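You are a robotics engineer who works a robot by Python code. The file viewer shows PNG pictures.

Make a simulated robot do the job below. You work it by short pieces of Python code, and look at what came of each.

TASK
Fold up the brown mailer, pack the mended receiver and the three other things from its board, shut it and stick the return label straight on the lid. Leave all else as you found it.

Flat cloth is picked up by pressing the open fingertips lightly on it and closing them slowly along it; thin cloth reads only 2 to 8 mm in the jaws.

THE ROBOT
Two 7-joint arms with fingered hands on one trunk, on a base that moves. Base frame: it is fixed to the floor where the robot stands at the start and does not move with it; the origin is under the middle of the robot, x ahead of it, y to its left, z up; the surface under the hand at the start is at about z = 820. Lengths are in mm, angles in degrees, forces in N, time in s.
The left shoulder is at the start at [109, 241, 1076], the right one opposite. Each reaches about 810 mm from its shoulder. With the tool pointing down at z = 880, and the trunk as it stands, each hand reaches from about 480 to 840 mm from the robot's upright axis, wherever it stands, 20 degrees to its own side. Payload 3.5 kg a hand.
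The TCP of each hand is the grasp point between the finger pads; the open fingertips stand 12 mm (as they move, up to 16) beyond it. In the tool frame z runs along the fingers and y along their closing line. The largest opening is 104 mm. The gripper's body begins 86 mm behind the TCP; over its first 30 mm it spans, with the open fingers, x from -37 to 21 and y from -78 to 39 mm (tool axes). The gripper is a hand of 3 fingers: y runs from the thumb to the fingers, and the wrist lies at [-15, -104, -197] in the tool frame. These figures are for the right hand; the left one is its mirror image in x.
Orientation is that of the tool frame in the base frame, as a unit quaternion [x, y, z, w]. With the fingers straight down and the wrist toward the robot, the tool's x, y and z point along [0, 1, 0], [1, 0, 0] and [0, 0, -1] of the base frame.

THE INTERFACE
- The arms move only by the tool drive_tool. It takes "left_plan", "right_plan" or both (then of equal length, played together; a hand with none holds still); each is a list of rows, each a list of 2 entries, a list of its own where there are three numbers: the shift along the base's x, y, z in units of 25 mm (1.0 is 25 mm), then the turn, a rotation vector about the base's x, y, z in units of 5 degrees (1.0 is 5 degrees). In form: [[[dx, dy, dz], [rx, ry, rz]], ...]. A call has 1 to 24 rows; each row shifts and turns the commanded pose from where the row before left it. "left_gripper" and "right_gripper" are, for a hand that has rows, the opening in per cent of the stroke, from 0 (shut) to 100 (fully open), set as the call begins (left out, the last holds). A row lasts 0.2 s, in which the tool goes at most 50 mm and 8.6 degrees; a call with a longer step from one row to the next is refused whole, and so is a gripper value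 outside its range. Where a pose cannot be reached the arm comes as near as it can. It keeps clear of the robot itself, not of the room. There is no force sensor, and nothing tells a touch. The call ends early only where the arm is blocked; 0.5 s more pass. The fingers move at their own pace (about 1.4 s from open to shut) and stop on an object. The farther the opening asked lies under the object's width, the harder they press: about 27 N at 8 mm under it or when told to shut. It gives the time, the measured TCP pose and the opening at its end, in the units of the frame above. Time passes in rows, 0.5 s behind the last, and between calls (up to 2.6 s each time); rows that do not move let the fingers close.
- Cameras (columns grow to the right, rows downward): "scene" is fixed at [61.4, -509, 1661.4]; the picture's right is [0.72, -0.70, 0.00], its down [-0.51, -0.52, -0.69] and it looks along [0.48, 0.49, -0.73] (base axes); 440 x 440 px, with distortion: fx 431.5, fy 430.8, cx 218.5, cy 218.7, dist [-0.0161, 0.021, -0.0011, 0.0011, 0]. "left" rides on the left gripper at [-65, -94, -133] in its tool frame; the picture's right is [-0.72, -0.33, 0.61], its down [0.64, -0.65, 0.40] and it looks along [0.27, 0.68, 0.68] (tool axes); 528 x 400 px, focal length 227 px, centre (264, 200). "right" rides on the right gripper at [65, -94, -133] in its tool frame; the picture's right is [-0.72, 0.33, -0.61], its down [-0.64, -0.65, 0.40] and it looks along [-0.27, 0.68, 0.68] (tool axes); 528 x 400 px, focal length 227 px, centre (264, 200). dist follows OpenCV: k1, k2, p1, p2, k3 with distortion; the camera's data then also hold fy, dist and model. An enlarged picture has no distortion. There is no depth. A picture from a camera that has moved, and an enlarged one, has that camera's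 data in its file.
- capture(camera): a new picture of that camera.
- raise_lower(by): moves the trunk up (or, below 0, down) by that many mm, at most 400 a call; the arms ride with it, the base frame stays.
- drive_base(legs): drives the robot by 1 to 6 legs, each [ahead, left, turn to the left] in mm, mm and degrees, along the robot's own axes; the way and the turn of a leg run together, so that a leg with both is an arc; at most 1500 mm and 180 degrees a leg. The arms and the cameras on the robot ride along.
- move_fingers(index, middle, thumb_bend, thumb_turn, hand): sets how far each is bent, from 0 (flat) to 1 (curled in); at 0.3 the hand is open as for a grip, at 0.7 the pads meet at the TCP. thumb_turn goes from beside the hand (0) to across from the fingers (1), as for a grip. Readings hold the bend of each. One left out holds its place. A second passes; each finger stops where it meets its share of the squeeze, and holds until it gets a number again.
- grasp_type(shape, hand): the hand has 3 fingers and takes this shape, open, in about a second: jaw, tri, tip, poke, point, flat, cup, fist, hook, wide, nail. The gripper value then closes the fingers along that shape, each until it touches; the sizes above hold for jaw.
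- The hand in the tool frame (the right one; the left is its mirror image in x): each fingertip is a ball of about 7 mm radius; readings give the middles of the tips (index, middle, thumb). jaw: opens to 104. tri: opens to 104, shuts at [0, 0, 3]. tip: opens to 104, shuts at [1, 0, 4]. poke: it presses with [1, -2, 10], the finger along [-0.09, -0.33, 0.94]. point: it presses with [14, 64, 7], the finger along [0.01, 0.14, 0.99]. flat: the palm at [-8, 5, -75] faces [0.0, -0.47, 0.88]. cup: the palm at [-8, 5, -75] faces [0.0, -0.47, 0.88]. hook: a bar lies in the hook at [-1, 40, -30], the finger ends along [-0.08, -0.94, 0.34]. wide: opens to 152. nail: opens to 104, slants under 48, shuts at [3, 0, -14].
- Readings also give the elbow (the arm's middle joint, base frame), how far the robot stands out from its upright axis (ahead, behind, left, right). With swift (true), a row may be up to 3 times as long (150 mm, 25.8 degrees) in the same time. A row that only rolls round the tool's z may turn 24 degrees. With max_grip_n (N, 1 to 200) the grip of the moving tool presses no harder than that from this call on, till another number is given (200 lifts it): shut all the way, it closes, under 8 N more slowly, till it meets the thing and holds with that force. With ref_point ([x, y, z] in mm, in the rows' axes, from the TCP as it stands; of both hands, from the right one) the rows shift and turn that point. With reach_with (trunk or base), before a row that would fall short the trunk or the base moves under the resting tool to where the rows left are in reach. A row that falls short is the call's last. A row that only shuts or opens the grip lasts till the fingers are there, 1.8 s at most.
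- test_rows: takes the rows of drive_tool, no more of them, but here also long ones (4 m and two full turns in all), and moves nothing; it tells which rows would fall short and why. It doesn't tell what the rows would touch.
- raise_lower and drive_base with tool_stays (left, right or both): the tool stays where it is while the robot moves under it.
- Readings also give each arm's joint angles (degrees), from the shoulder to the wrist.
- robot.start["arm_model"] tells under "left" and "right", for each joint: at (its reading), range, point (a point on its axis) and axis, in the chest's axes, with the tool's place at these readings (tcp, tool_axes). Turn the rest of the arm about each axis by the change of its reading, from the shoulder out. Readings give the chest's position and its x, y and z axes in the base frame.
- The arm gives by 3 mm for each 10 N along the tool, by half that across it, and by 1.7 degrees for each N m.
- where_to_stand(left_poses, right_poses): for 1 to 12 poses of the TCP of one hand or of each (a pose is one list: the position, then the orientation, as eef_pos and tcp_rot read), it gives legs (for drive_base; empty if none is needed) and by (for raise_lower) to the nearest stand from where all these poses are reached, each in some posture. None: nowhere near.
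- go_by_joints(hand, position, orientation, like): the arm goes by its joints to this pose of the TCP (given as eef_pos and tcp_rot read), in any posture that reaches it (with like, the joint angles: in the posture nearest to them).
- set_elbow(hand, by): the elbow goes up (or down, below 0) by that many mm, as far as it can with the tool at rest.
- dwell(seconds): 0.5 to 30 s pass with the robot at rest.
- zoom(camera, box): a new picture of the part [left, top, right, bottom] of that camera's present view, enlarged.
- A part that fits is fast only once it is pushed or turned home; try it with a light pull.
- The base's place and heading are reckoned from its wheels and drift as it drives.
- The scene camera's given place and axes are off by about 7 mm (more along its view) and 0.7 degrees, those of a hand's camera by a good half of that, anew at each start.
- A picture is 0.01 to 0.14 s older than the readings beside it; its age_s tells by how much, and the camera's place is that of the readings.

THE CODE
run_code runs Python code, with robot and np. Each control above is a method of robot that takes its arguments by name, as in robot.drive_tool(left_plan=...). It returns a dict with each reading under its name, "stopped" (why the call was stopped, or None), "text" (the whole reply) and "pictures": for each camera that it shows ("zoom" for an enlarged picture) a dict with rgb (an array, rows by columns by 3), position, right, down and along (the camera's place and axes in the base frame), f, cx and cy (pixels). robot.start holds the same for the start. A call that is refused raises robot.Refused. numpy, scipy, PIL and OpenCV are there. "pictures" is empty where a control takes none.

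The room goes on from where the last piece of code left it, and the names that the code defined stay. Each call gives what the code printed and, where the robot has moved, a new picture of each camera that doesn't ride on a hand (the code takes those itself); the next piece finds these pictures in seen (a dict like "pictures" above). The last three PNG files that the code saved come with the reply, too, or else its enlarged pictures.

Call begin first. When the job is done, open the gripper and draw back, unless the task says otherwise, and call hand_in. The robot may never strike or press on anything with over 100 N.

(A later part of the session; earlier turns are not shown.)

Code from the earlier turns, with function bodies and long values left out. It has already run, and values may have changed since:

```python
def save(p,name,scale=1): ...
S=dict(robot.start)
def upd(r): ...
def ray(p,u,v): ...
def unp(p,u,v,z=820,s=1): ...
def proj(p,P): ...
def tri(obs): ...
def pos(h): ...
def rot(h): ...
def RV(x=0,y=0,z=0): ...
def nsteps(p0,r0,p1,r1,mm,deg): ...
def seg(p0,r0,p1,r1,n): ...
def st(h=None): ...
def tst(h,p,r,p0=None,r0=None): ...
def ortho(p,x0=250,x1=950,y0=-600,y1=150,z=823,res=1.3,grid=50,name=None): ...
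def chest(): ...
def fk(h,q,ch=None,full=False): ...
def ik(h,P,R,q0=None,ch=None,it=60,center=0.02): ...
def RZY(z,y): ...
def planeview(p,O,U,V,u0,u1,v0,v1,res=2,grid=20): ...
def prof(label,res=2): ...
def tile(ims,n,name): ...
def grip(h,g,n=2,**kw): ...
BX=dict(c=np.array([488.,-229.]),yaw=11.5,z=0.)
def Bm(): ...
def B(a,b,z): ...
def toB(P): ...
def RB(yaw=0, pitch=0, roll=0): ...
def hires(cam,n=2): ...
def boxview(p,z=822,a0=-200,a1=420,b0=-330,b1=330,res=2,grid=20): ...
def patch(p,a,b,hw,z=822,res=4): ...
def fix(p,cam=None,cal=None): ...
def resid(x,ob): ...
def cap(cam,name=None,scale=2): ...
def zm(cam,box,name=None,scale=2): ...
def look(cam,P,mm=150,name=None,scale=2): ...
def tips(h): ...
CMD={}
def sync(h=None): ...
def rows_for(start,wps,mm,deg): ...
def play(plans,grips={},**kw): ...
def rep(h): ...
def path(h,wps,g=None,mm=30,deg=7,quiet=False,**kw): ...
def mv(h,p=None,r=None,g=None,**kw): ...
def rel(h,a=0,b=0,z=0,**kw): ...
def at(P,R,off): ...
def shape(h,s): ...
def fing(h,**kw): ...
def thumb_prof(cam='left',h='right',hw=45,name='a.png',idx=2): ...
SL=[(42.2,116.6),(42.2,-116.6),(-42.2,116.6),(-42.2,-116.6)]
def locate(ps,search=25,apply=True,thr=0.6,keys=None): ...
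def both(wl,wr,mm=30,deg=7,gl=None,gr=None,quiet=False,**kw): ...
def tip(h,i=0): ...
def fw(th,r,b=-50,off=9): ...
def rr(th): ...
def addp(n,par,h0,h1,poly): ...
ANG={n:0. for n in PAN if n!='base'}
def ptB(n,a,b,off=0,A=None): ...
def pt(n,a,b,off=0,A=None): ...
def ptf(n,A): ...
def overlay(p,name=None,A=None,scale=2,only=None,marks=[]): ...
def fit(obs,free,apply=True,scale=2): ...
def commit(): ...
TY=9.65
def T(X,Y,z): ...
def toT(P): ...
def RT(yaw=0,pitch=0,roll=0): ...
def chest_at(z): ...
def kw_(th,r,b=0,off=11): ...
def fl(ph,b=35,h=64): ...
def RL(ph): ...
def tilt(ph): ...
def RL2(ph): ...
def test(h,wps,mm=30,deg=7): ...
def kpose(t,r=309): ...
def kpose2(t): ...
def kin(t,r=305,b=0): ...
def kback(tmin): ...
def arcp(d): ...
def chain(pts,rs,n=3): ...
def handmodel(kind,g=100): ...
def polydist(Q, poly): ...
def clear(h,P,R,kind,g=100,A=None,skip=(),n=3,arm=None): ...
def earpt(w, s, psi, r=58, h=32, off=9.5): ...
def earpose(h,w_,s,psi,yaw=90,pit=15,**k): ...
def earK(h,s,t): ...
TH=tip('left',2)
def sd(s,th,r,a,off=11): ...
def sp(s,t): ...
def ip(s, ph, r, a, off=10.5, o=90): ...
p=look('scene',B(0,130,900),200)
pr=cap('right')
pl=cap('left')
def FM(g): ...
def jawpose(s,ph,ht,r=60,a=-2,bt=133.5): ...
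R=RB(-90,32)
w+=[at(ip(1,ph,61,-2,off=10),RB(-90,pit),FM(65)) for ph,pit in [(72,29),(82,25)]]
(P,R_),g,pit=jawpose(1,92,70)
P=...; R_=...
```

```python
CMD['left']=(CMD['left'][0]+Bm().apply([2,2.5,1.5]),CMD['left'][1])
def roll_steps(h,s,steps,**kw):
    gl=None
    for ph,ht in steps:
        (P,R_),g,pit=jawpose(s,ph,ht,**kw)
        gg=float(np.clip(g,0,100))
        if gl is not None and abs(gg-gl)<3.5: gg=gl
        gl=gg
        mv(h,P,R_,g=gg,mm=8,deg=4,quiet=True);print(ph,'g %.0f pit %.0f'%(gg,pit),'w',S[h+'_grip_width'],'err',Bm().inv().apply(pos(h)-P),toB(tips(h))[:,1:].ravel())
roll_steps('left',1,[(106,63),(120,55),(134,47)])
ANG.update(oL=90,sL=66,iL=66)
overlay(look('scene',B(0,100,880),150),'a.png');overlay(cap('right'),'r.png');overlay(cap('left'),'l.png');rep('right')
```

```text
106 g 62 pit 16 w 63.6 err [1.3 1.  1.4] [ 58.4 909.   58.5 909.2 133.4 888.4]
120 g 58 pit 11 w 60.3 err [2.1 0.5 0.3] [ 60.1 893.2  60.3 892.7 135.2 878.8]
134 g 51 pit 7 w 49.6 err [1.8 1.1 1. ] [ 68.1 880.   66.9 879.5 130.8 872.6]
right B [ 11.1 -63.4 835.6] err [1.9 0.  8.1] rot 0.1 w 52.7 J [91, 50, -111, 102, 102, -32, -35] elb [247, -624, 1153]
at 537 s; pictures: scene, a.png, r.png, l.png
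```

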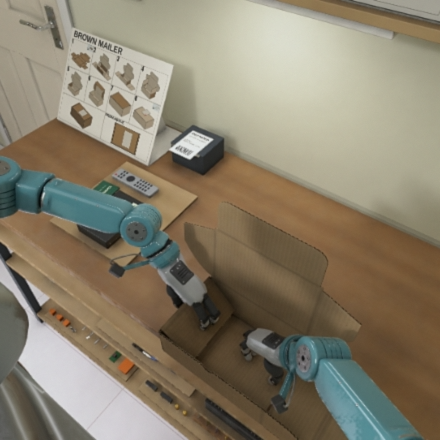

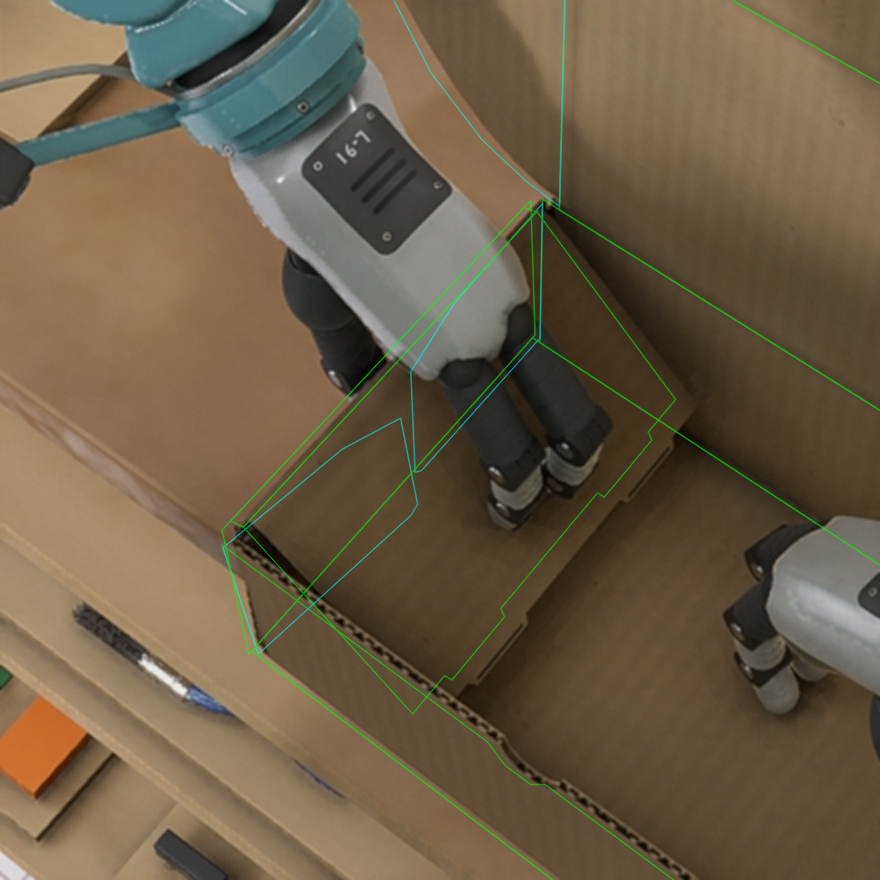

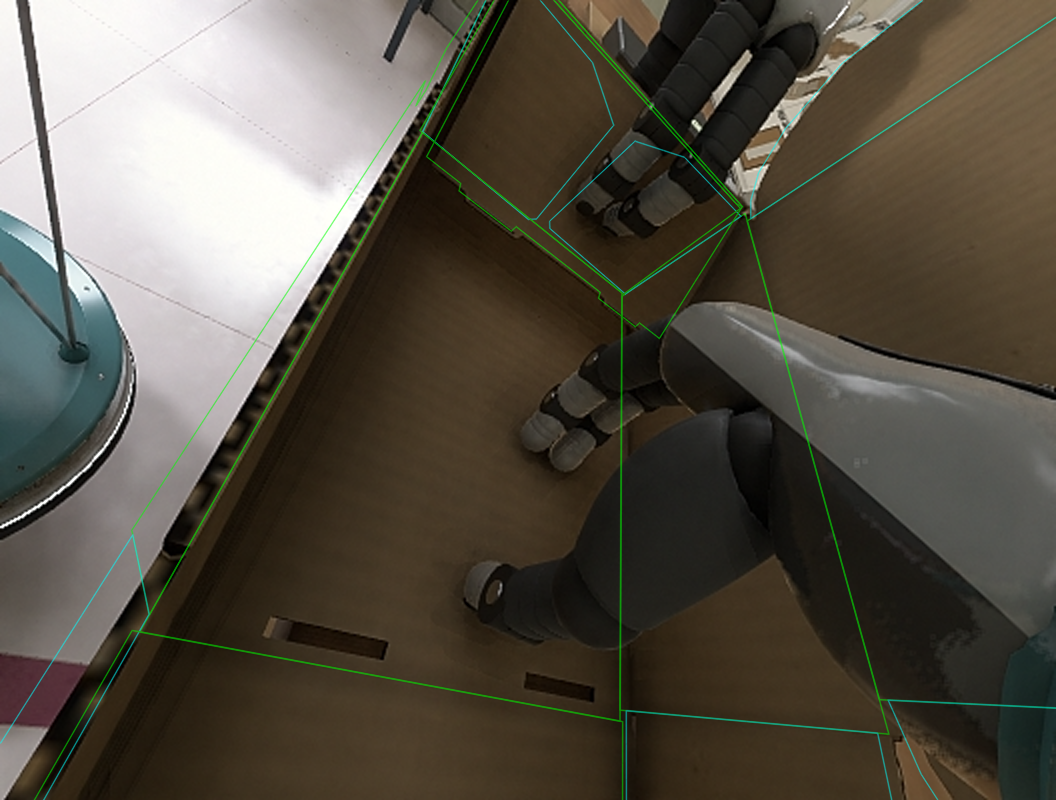

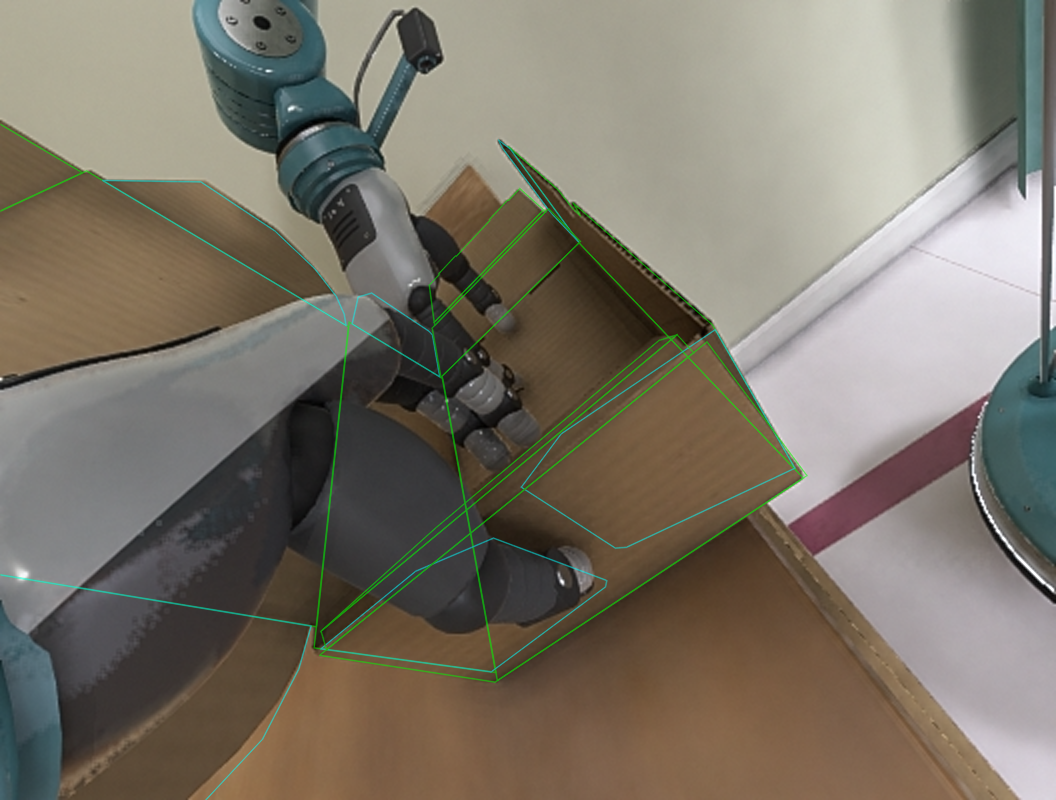

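```python
roll_steps('left',1,[(147,41),(158,36),(168,33)])
ANG.update(oL=90,sL=83,iL=83,F=89)
look('scene',B(0,100,860),110,'a.png');look('right',B(0,110,840),110,'r.png');rep('right')
```

```text
147 g 42 pit 3 w 41.5 err [ 1.1 -0.7  1.5] [ 77.1 869.4  76.  869.7 130.2 867.8]
158 g 33 pit 1 w 33.7 err [0.6 2.4 2.4] [ 90.4 863.8  88.8 863.2 130.3 864.4]
168 g 24 pit -2 w 26.0 err [2.2 0.4 4.8] [ 95.4 860.9  95.5 860.4 129.8 862.4]
right B [ 11.  -63.4 835.6] err [ 1.8 -0.   8.1] rot 0.2 w 52.7 J [91, 50, -111, 101, 102, -32, -35] elb [245, -626, 1153]
at 539 s; pictures: scene, a.png, r.png
```

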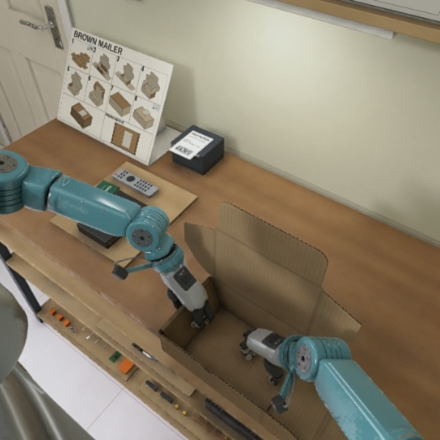

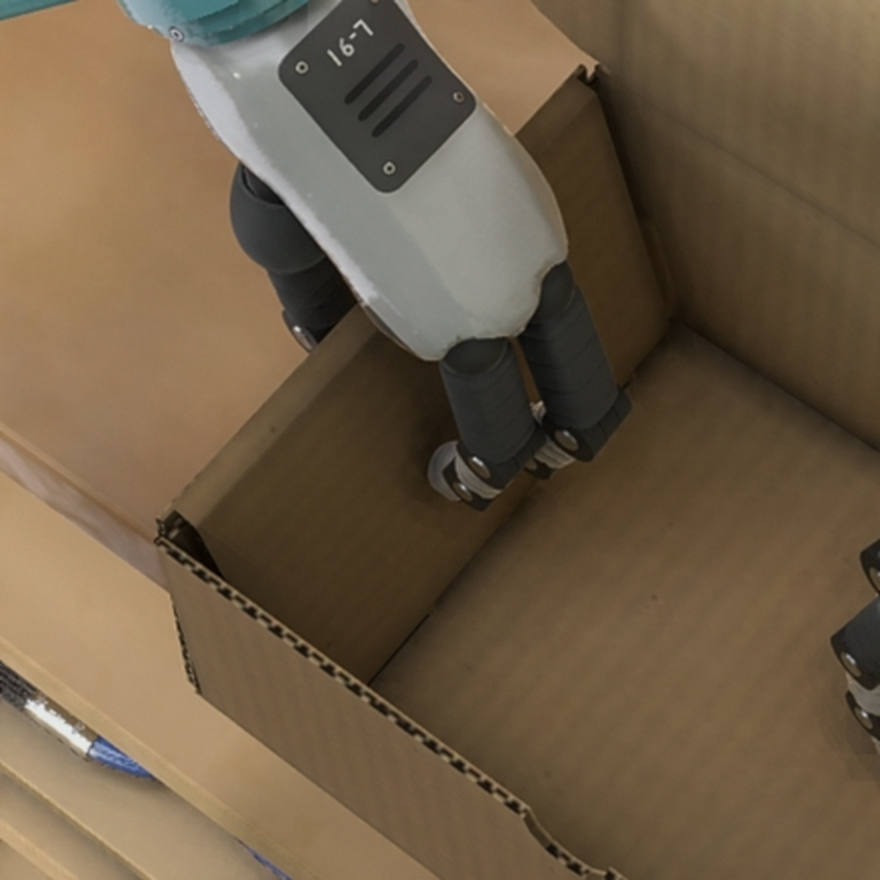

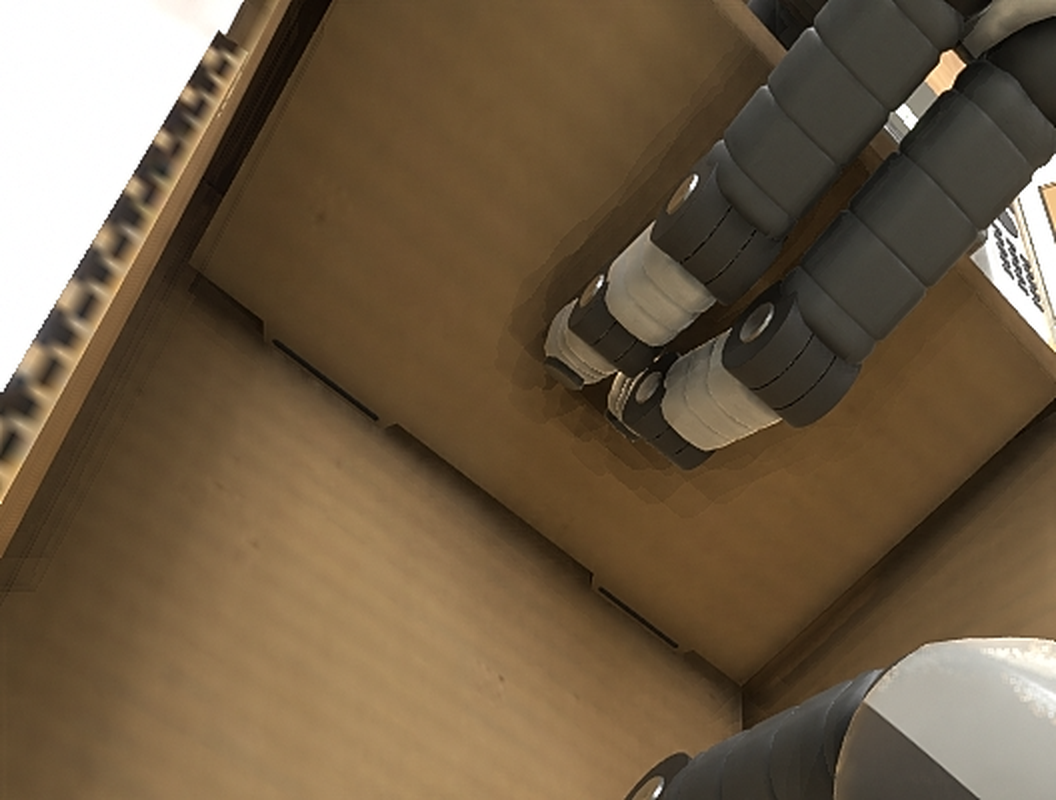

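```python
P=toB(CMD['left'][0])
mv('left',B(-2,116,P[2]+3),RB(-90,0),g=14,mm=3);print(toB(tips('left'))[:,1:].ravel())
look('right',B(0,110,840),110,'a.png')
mv('left',B(-2,119,P[2]+3),RB(-90,0),g=0,mm=3);grip('left',0,3);rep('left');print(toB(tips('left'))[:,1:].ravel())
look('scene',B(0,100,860),110,'b.png');look('right',B(0,110,840),110,'r.png');rep('right')
```

```text
left B [ -0.8 116.6 863.2] err [1.2 0.6 0.7] rot 0.3 w 23.1 J [88, 29, -100, 95, 98, -42, -32] elb [180, 192, 1136]
[ 98.2 860.5  99.  859.4 130.9 860.8]
left B [ -1.3 115.9 864.9] err [ 0.7 -3.1  2.4] rot 0.5 w 22.4 J [87, 29, -100, 95, 99, -42, -32] elb [180, 192, 1132]
left B [ -1.4 116.1 864.9] err [ 0.6 -2.9  2.4] rot 0.6 w 22.3 J [87, 29, -100, 95, 99, -42, -33] elb [178, 190, 1135]
[ 97.6 862.2  97.3 862.5 128.7 864.4]
right B [ 11.  -63.4 835.6] err [ 1.8 -0.   8.1] rot 0.1 w 52.7 J [91, 50, -111, 102, 102, -32, -35] elb [245, -626, 1153]
at 541 s; pictures: scene, a.png, b.png, r.png
```

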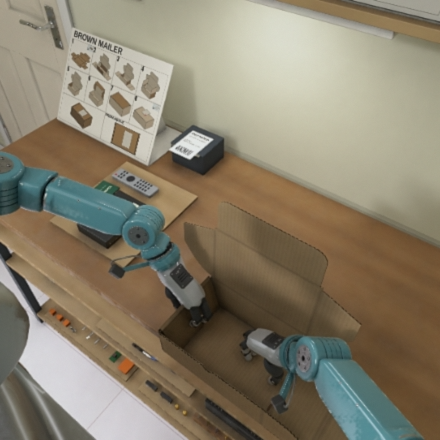

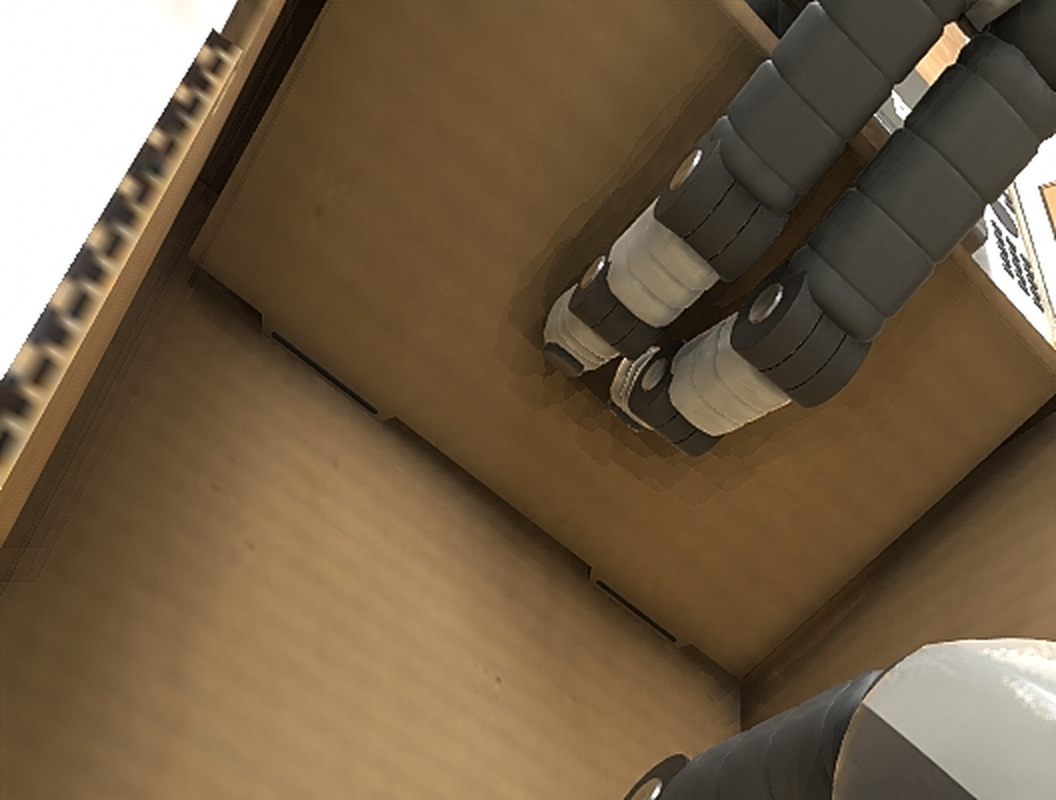

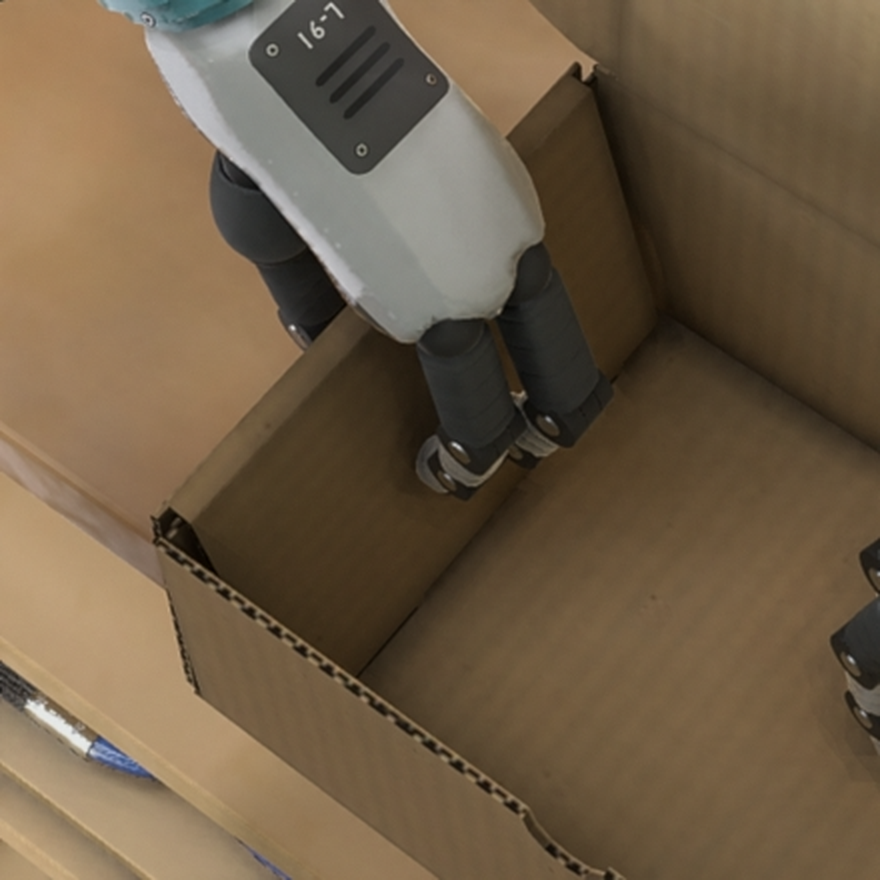

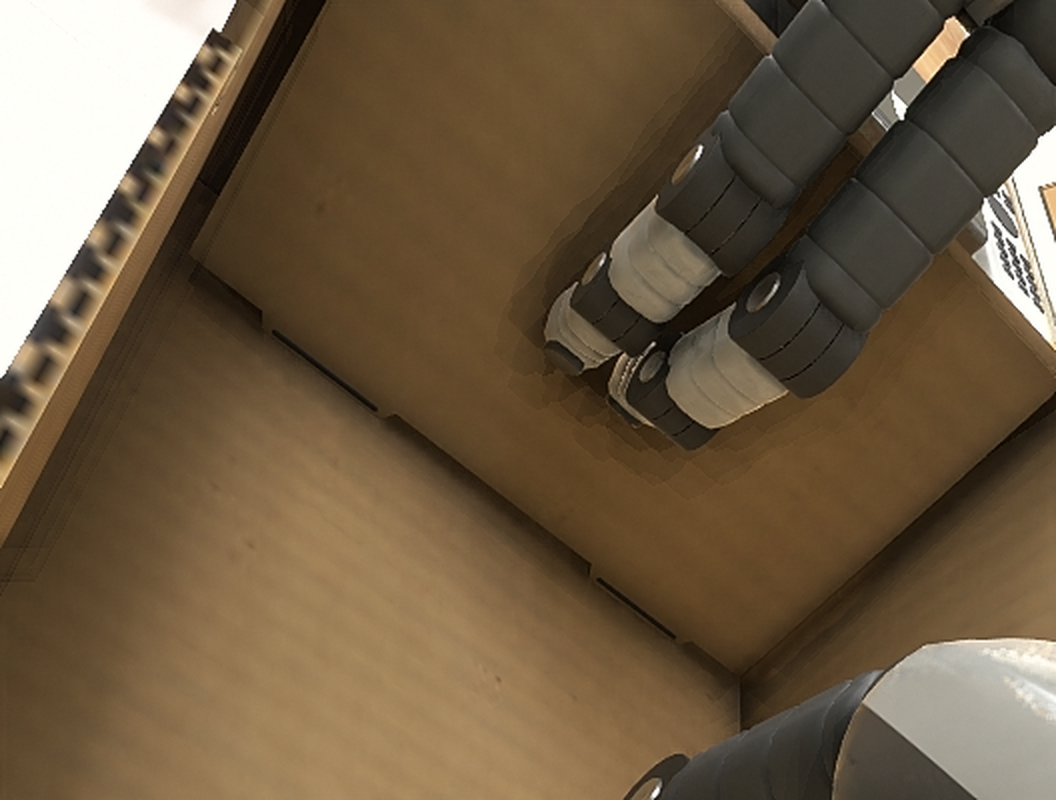

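```python
mv('left',B(-2,113,862),g=31,mm=3)
mv('left',B(-2,112,843),RB(-90,-3),mm=4)
print(toB(tips('left'))[:,1:].ravel());look('scene',B(0,100,860),110,'a.png')
mv('left',B(-2,116,843),g=0,mm=2);grip('left',0,3);rep('left');print(toB(tips('left'))[:,1:].ravel())
look('right',B(0,110,840),110,'r.png');rep('right')
```

```text
left B [ -2.2 113.  861.5] err [-0.2  0.  -0.5] rot 0.2 w 31.9 J [87, 28, -100, 95, 98, -42, -32] elb [181, 191, 1132]
left B [ -1.9 111.7 844.3] err [ 0.1 -0.3  1.3] rot 0.1 w 30.4 J [88, 26, -103, 93, 96, -42, -30] elb [189, 174, 1132]
[ 89.4 839.2  88.2 838.9 131.8 843.5]
left B [ -2.3 118.9 841.6] err [-0.3  2.9 -1.4] rot 0.3 w 22.0 J [87, 27, -103, 93, 96, -42, -31] elb [184, 179, 1129]
left B [ -2.2 119.5 842.3] err [-0.2  3.5 -0.7] rot 0.3 w 13.5 J [87, 27, -103, 93, 96, -42, -31] elb [183, 179, 1131]
[107.8 839.8 108.4 840.2 127.8 841.2]
right B [ 11.1 -63.4 835.5] err [1.9 0.  8. ] rot 0.1 w 52.9 J [91, 50, -111, 102, 102, -32, -35] elb [244, -623, 1153]
at 546 s; pictures: scene, a.png, r.png
```

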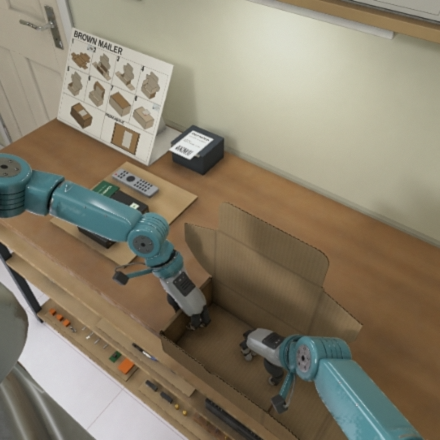

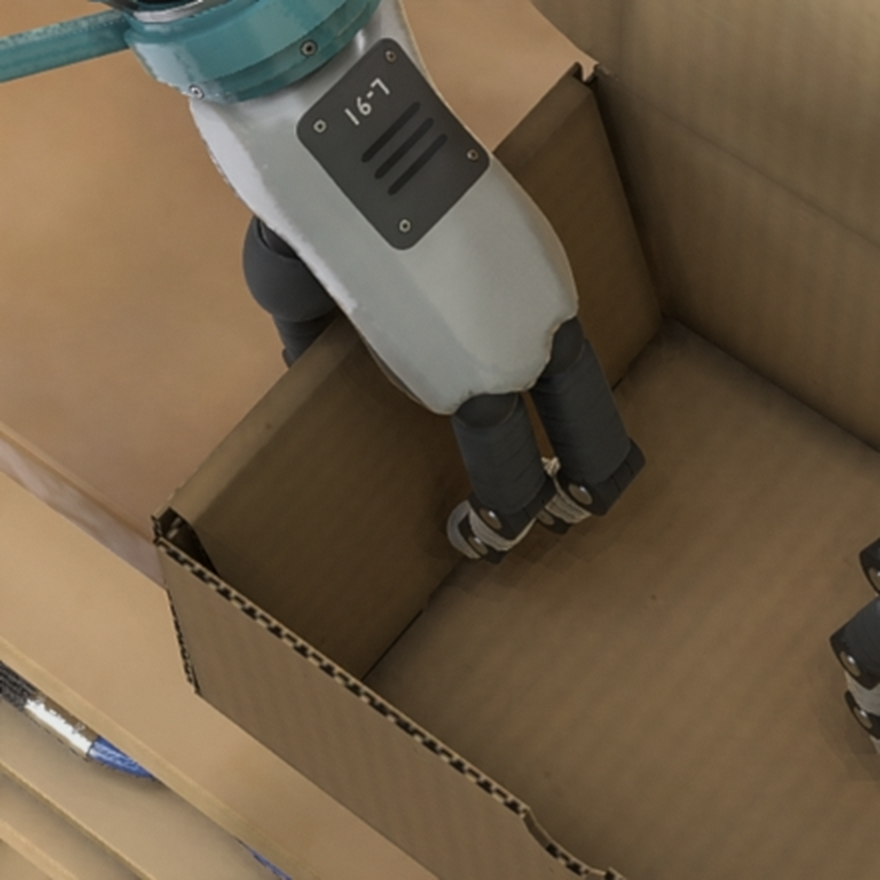

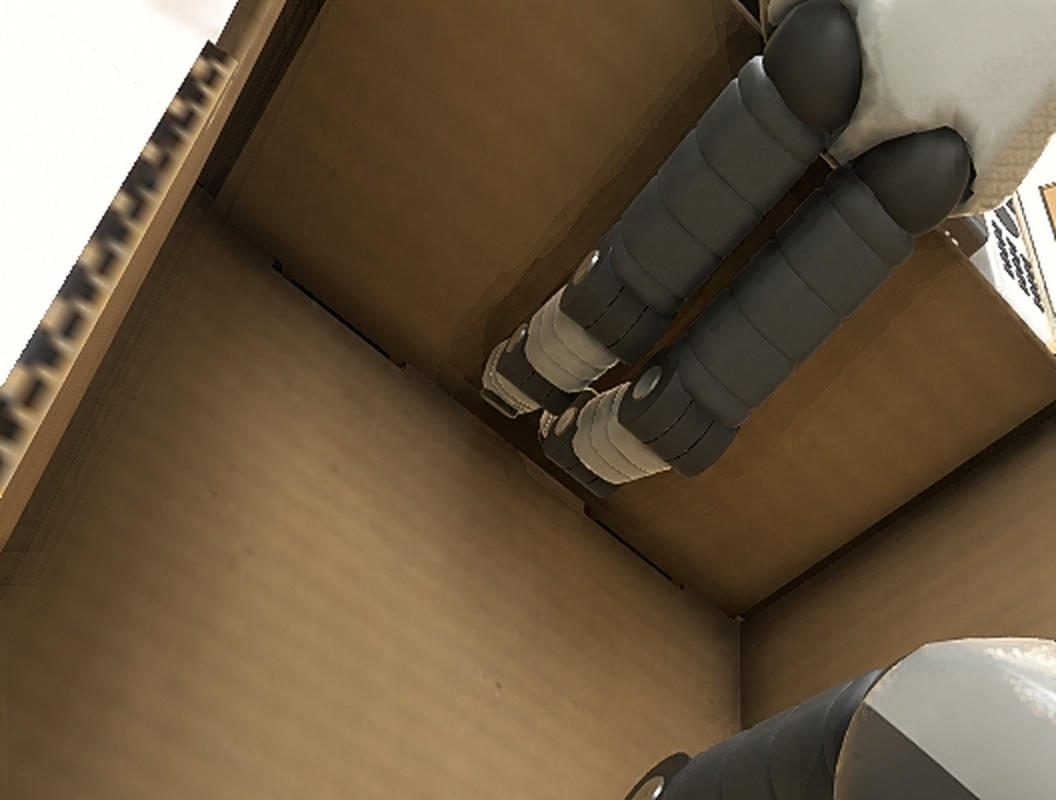

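```python
import inspect
print(ANG); print(BX)
rep('left'); rep('right')
```

```text
{'F': 89, 'K': 87.5, 'lid': 0, 'tuck': 0, 'eFL': 98, 'eKL': 91, 'dL': 0.0, 'oL': 90, 'sL': 83, 'iL': 83, 'eFR': 0.0, 'eKR': 0.0, 'dR': 0.0, 'oR': 0.0, 'sR': 0.0, 'iR': 0.0, 'da': 0.0, 'db': 0.0, 'dz': 0.0, 'ra': 0.0, 'rb': 0.0, 'rz': 0.0}
{'c': array([ 360.4, -246.8]), 'yaw': np.float64(8.774284283066933), 'z': 0.0}
left B [ -2.2 119.5 842.3] err [-0.2  3.5 -0.7] rot 0.3 w 13.5 J [87, 27, -103, 93, 96, -42, -31] elb [183, 179, 1131]
right B [ 11.1 -63.4 835.5] err [1.9 0.  8. ] rot 0.1 w 52.9 J [91, 50, -111, 102, 102, -32, -35] elb [244, -623, 1153]
at 546 s; pictures: none, as the robot has not moved
```

```python
sync('left')
grip('left',42,3)
rel('left',0,0,45)
mv('left',B(-2,119,960),RB(-90,10),g=42)
rep('left')
ANG.update(oL=90,sL=90,iL=90)
p1=look('left',B(0,115,850),130,'a.png')
p2=look('right',B(0,115,850),130,'b.png')
p3=look('scene',B(0,0,880),260,'c.png')
```

```text
left B [ -2.4 115.6 889.6] err [-0.2 -3.9  2.3] rot 0.3 w 44.1 J [92, 28, -100, 97, 98, -46, -28] elb [187, 183, 1154]
left B [ -3.  114.8 962.5] err [-1.  -4.2  2.5] rot 0.5 w 44.1 J [91, 36, -90, 102, 109, -45, -36] elb [158, 223, 1157]
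left B [ -3.  114.8 962.5] err [-1.  -4.2  2.5] rot 0.5 w 44.1 J [91, 36, -90, 102, 109, -45, -36] elb [158, 223, 1157]
at 550 s; pictures: scene, a.png, b.png, c.png
```

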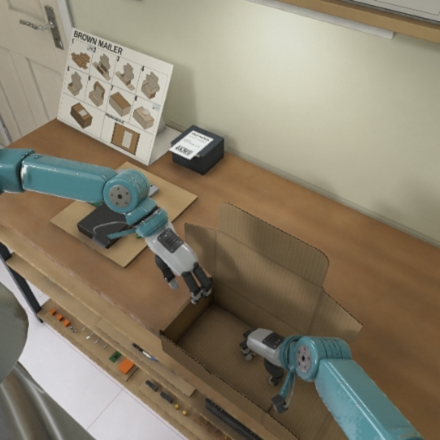

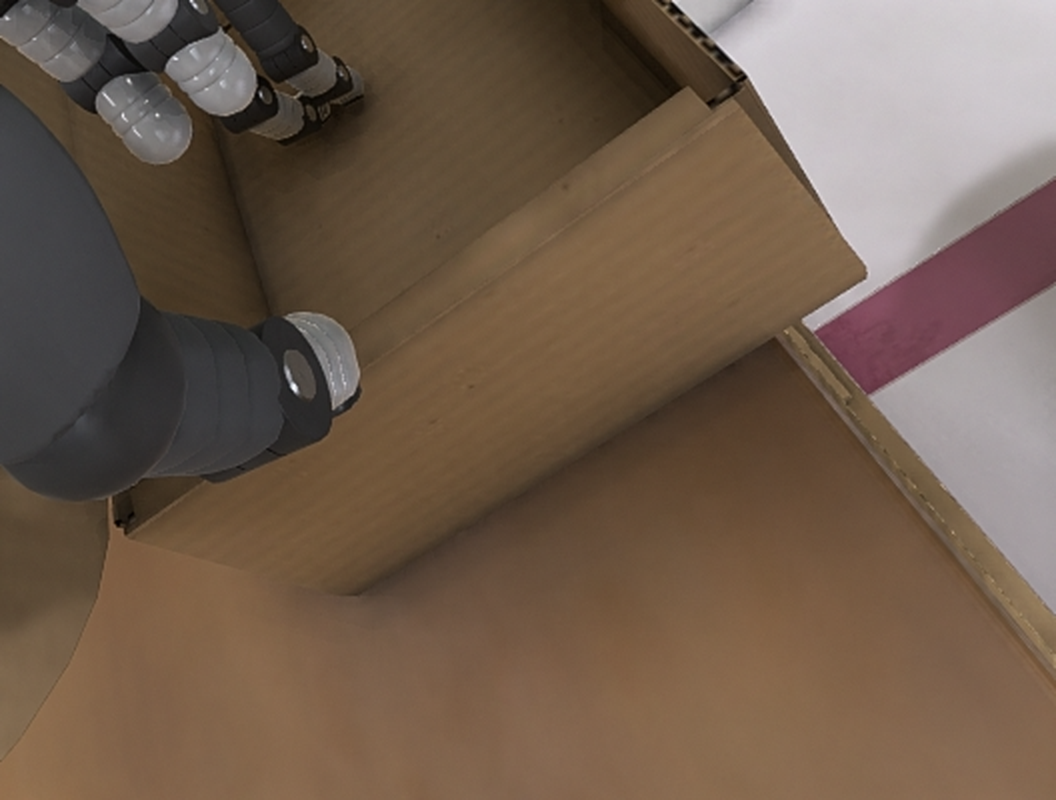

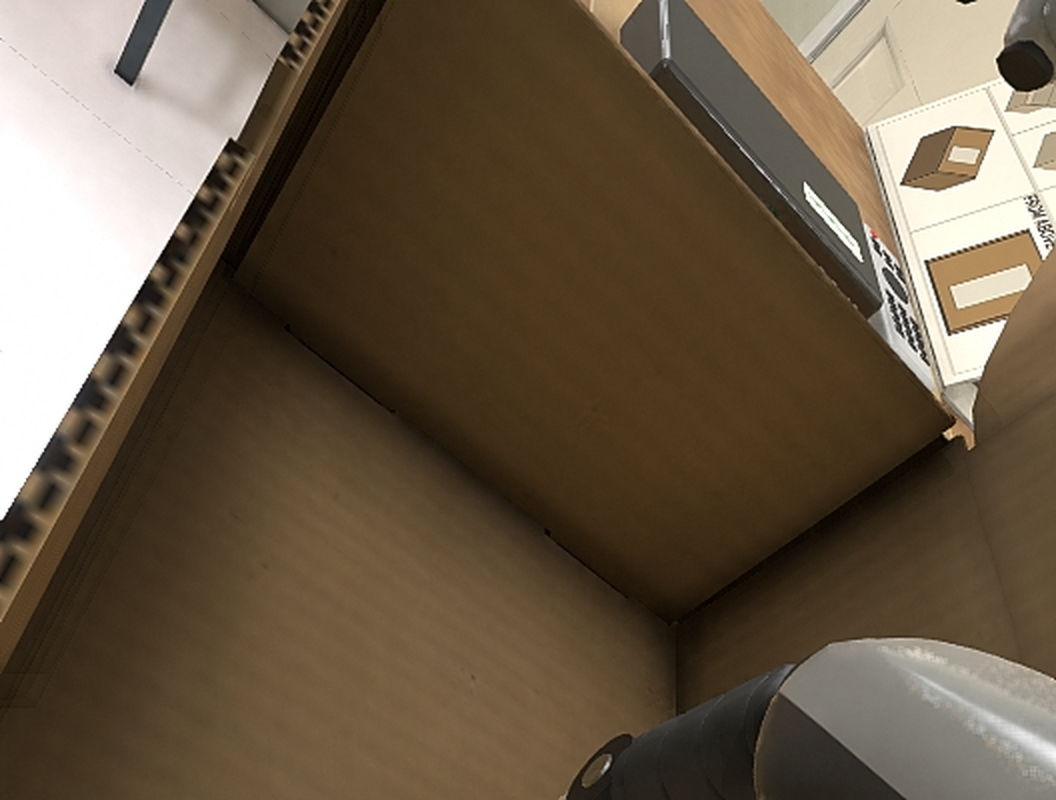

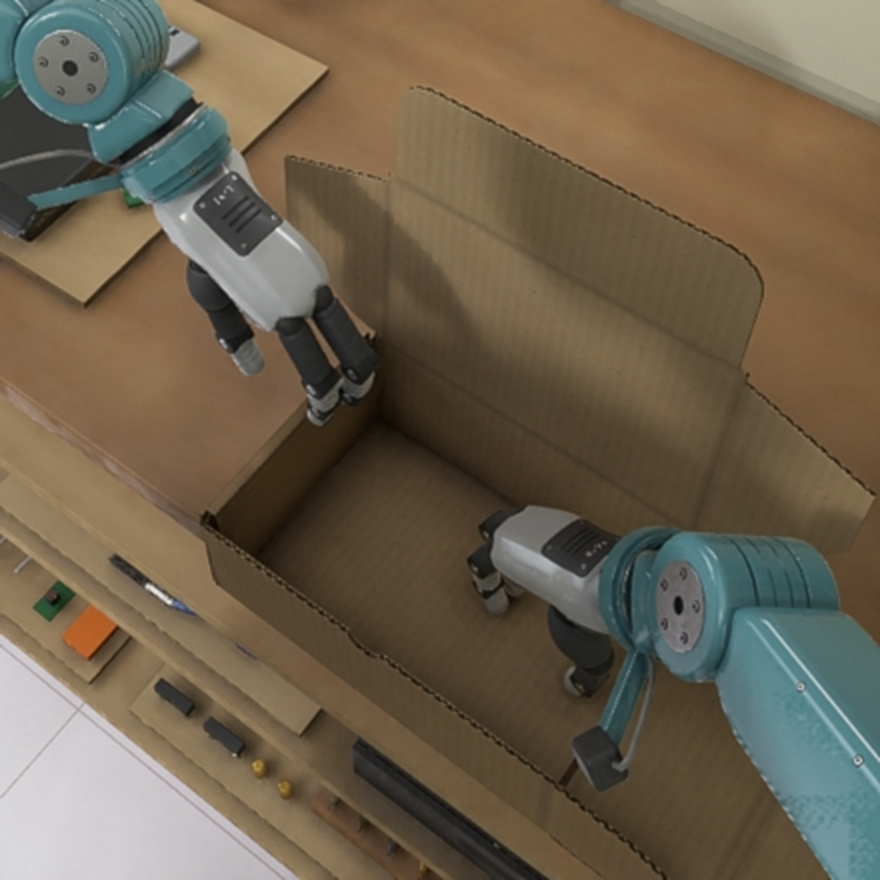

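```python
BX0=dict(BX)
BX['c']=BX0['c']+RV(z=TY).apply([0,170,0])[:2]
THR=np.array([0,-37,-10.])
print('TH',TH)
def chk(h,poses,kind='jaw',g=60,skip=()):
    q=None
    for nm,(P,R_) in poses:
        q,e,er,m,pts=ik(h,P,R_,q)
        print(nm,'e %.0f %.0f m %.0f'%(e,er,m),np.round(q).astype(int).tolist(),'elb',np.round(pts[3]).astype(int).tolist())
THr=TH*[-1,1,1]
chk('right',[('scoop0',at(B(-70,-322,809),RB(78,13),THr)),('scoop1',at(B(-70,-296,809),RB(78,13),THr)),('s60',sp(-1,60)),('s95',sp(-1,95)),('jaw',jawpose(-1,92,70)[0]),('low',(B(-2,-116,843),RB(90,-3))),
 ('earF',at(earpt(-1,-1,-18),RB(90,15),[13,61,2])),('earF2',at(earpt(-1,-1,138),RB(90,15),[13,61,2])),('earK',at(earpt(1,-1,-18),RB(90,15),[13,61,2])),('earK2',at(earpt(1,-1,138),RB(72,15),[13,61,2]))])
chk('left',[('hold',(B(2,30,830),RB(-75))),('hold2',(B(8,62,830),RB(-75)))])
BX.update(BX0)
print(clear('left',B(15,119.5,868),RB(-90,0),'jaw',42,skip=('oL','sL','iL','eKL','eFL'),n=4))
print(S['base'] if 'base' in S else [k for k in S])
```

```text
TH [ -0.5 -32.1 -13.6]
scoop0 e 0 0 m 37 [56, 69, -83, 107, 120, -32, -74] elb [149, -698, 1103]
scoop1 e 0 0 m 35 [51, 65, -76, 109, 109, -33, -64] elb [151, -690, 1085]
s60 e 0 0 m 35 [70, 51, -67, 109, 107, -57, -45] elb [226, -634, 1103]
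s95 e 0 0 m 37 [74, 36, -68, 107, 96, -57, -29] elb [267, -565, 1096]
jaw e 0 0 m 44 [58, 37, -62, 100, 101, -52, -49] elb [233, -575, 1039]
low e 0 0 m 48 [66, 31, -75, 96, 81, -61, -33] elb [259, -538, 1054]
earF e 0 0 m 29 [42, 63, -61, 115, 106, -46, -64] elb [145, -685, 1068]
earF2 e 0 0 m 44 [51, 41, -61, 100, 95, -53, -54] elb [206, -596, 1022]
earK e 0 0 m 39 [63, 26, -51, 49, 105, -76, -86] elb [261, -522, 1047]
earK2 e 0 0 m 45 [48, 39, -58, 99, 80, -46, -34] elb [202, -591, 1012]
hold e 0 0 m 41 [76, 44, -93, 103, 83, -41, -20] elb [117, 250, 1103]
hold2 e 0 0 m 42 [71, 48, -85, 102, 86, -45, -29] elb [95, 262, 1091]
wrist-dL 17 middle-base 34 index-base 34 middle-table 36
['stopped', 'text', 'time_s', 'left_eef_pos', 'left_tcp_rot', 'left_grip_width', 'left_shape', 'left_bend', 'left_fingertips', 'left_joint angles', 'left_elbow', 'right_eef_pos', 'right_tcp_rot', 'right_grip_width', 'right_shape', 'right_bend', 'right_fingertips', 'right_joint angles', 'right_elbow', 'trunk travel left (down, up)', 'robot x, y, heading', 'stands out', 'chest position', 'chest axes', 'pictures', 'arm_model', "right joints allow a turn about the tool's z of", "left joints allow a turn about the tool's z of", 'right hand out of reach, approached as far as the arm can']
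at 550 s; pictures: none, as the robot has not moved
```

```python
sync('left')
mv('left',B(10,119.5,940),RB(-90,0),g=42,quiet=True)
mv('left',B(10,119.5,862),RB(-90,0),mm=15)
grip('left',0,3,max_grip_n=27);rep('left')
sync('right')
mv('right',B(-5,-75,900),RB(75),mm=20,quiet=True)
mv('right',B(-20,-110,1000),RB(70,10))
d=RV(z=TY).apply([0,90,0])
mv('left',CMD['left'][0]+d,mm=10)
BX['c']=BX['c']+d[:2]
p=cap('scene');overlay(p,'a.png')
p=cap('right');overlay(p,'b.png')
```

```text
left B [ 10.3 120.1 860.4] err [ 0.3  0.6 -1.6] rot 0.2 w 44.1 J [87, 28, -100, 92, 101, -44, -36] elb [181, 187, 1132]
left B [ 10.5 120.2 860.4] err [ 0.5  0.7 -1.6] rot 0.1 w 6.9 J [87, 28, -100, 92, 101, -44, -36] elb [181, 188, 1130]
right B [ -21.5 -111.5  992.7] err [-1.5 -1.5 -7.3] rot 0.4 w 55.8 J [103, 73, -100, 119, 115, -44, -36] elb [160, -706, 1197]
left B [ 10.8 208.8 861. ] err [ 2.2 -0.7 -1. ] rot 0.1 w 6.8 J [86, 42, -97, 96, 106, -47, -48] elb [134, 247, 1134]
at 560 s; pictures: scene, a.png, b.png
```

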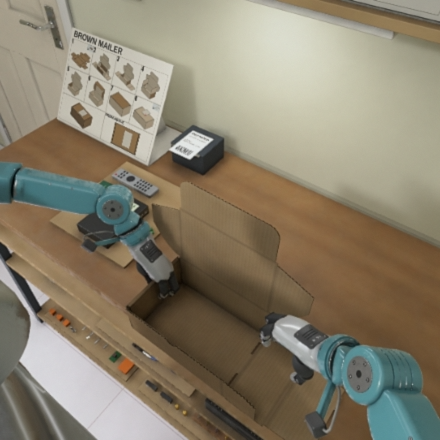

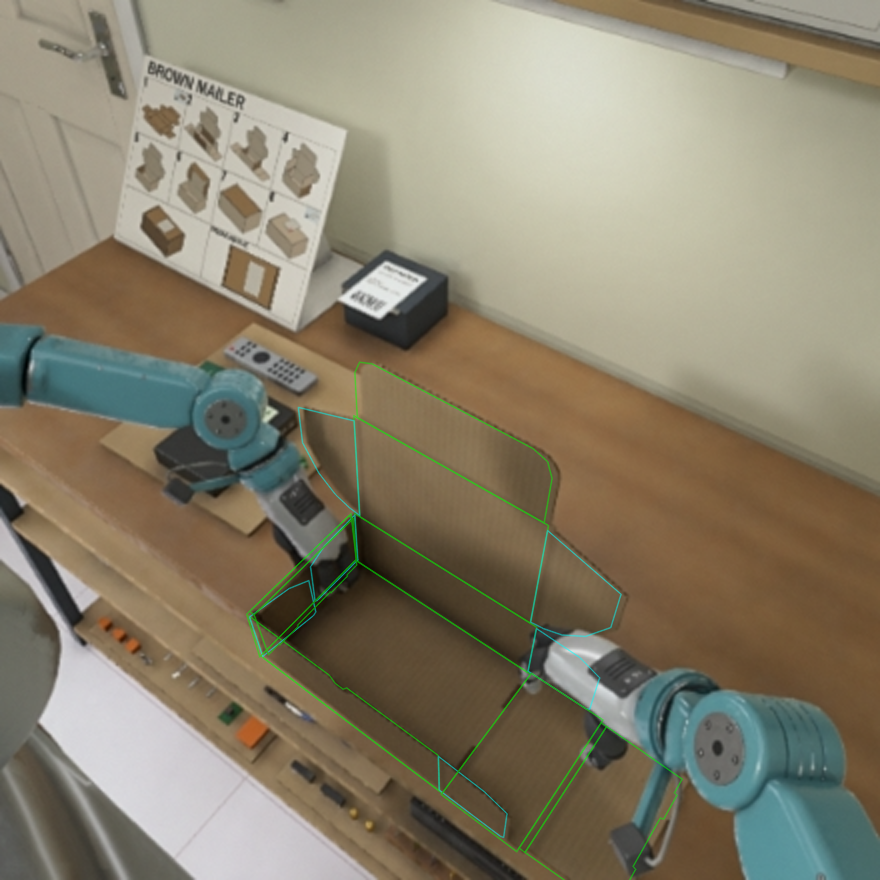

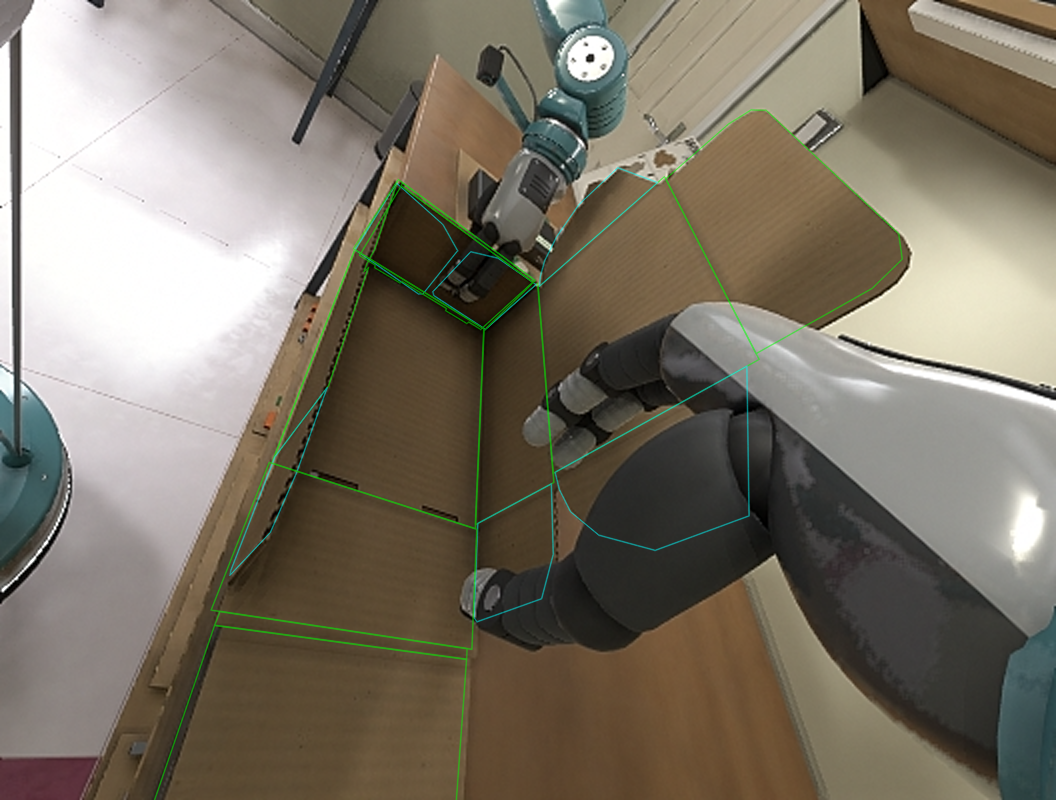

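```python
d=RV(z=TY).apply([0,80,0])
mv('left',CMD['left'][0]+d,mm=10)
BX['c']=BX['c']+d[:2]
grip('left',30,3)
rel('left',0,0,100,mm=20)
p=cap('scene');pr=cap('right')
print(SL)
locate([p,pr],thr=0.7,keys=[k for k in SL if k[1]<0],apply=False)
overlay(p,'a.png');overlay(pr,'b.png')
pl=cap('left');overlay(pl,'c.png')
```

```text
left B [  9.8 201.1 860.6] err [ 1.   1.6 -1.4] rot 0.1 w 6.8 J [84, 53, -95, 96, 112, -52, -61] elb [89, 278, 1136]
left B [ 11.2 119.6 960.3] err [ 1.2  0.1 -1.7] rot 0.2 w 32.8 J [94, 56, -91, 102, 116, -62, -53] elb [82, 287, 1177]
[(42.2, 116.6), (42.2, -116.6), (-42.2, 116.6), (-42.2, -116.6)]
scene (42.2, -116.6) -> [  45.2 -119.9] 0.93
scene (-42.2, -116.6) -> [ -38.5 -119.9] 0.75
right (42.2, -116.6) -> [  44.5 -118.6] 0.92
right (-42.2, -116.6) -> [ -39.5 -118.9] 0.87
shift [ 2.7 -2.8] turn 0.1 res 0.7
at 566 s; pictures: scene, a.png, b.png, c.png
```

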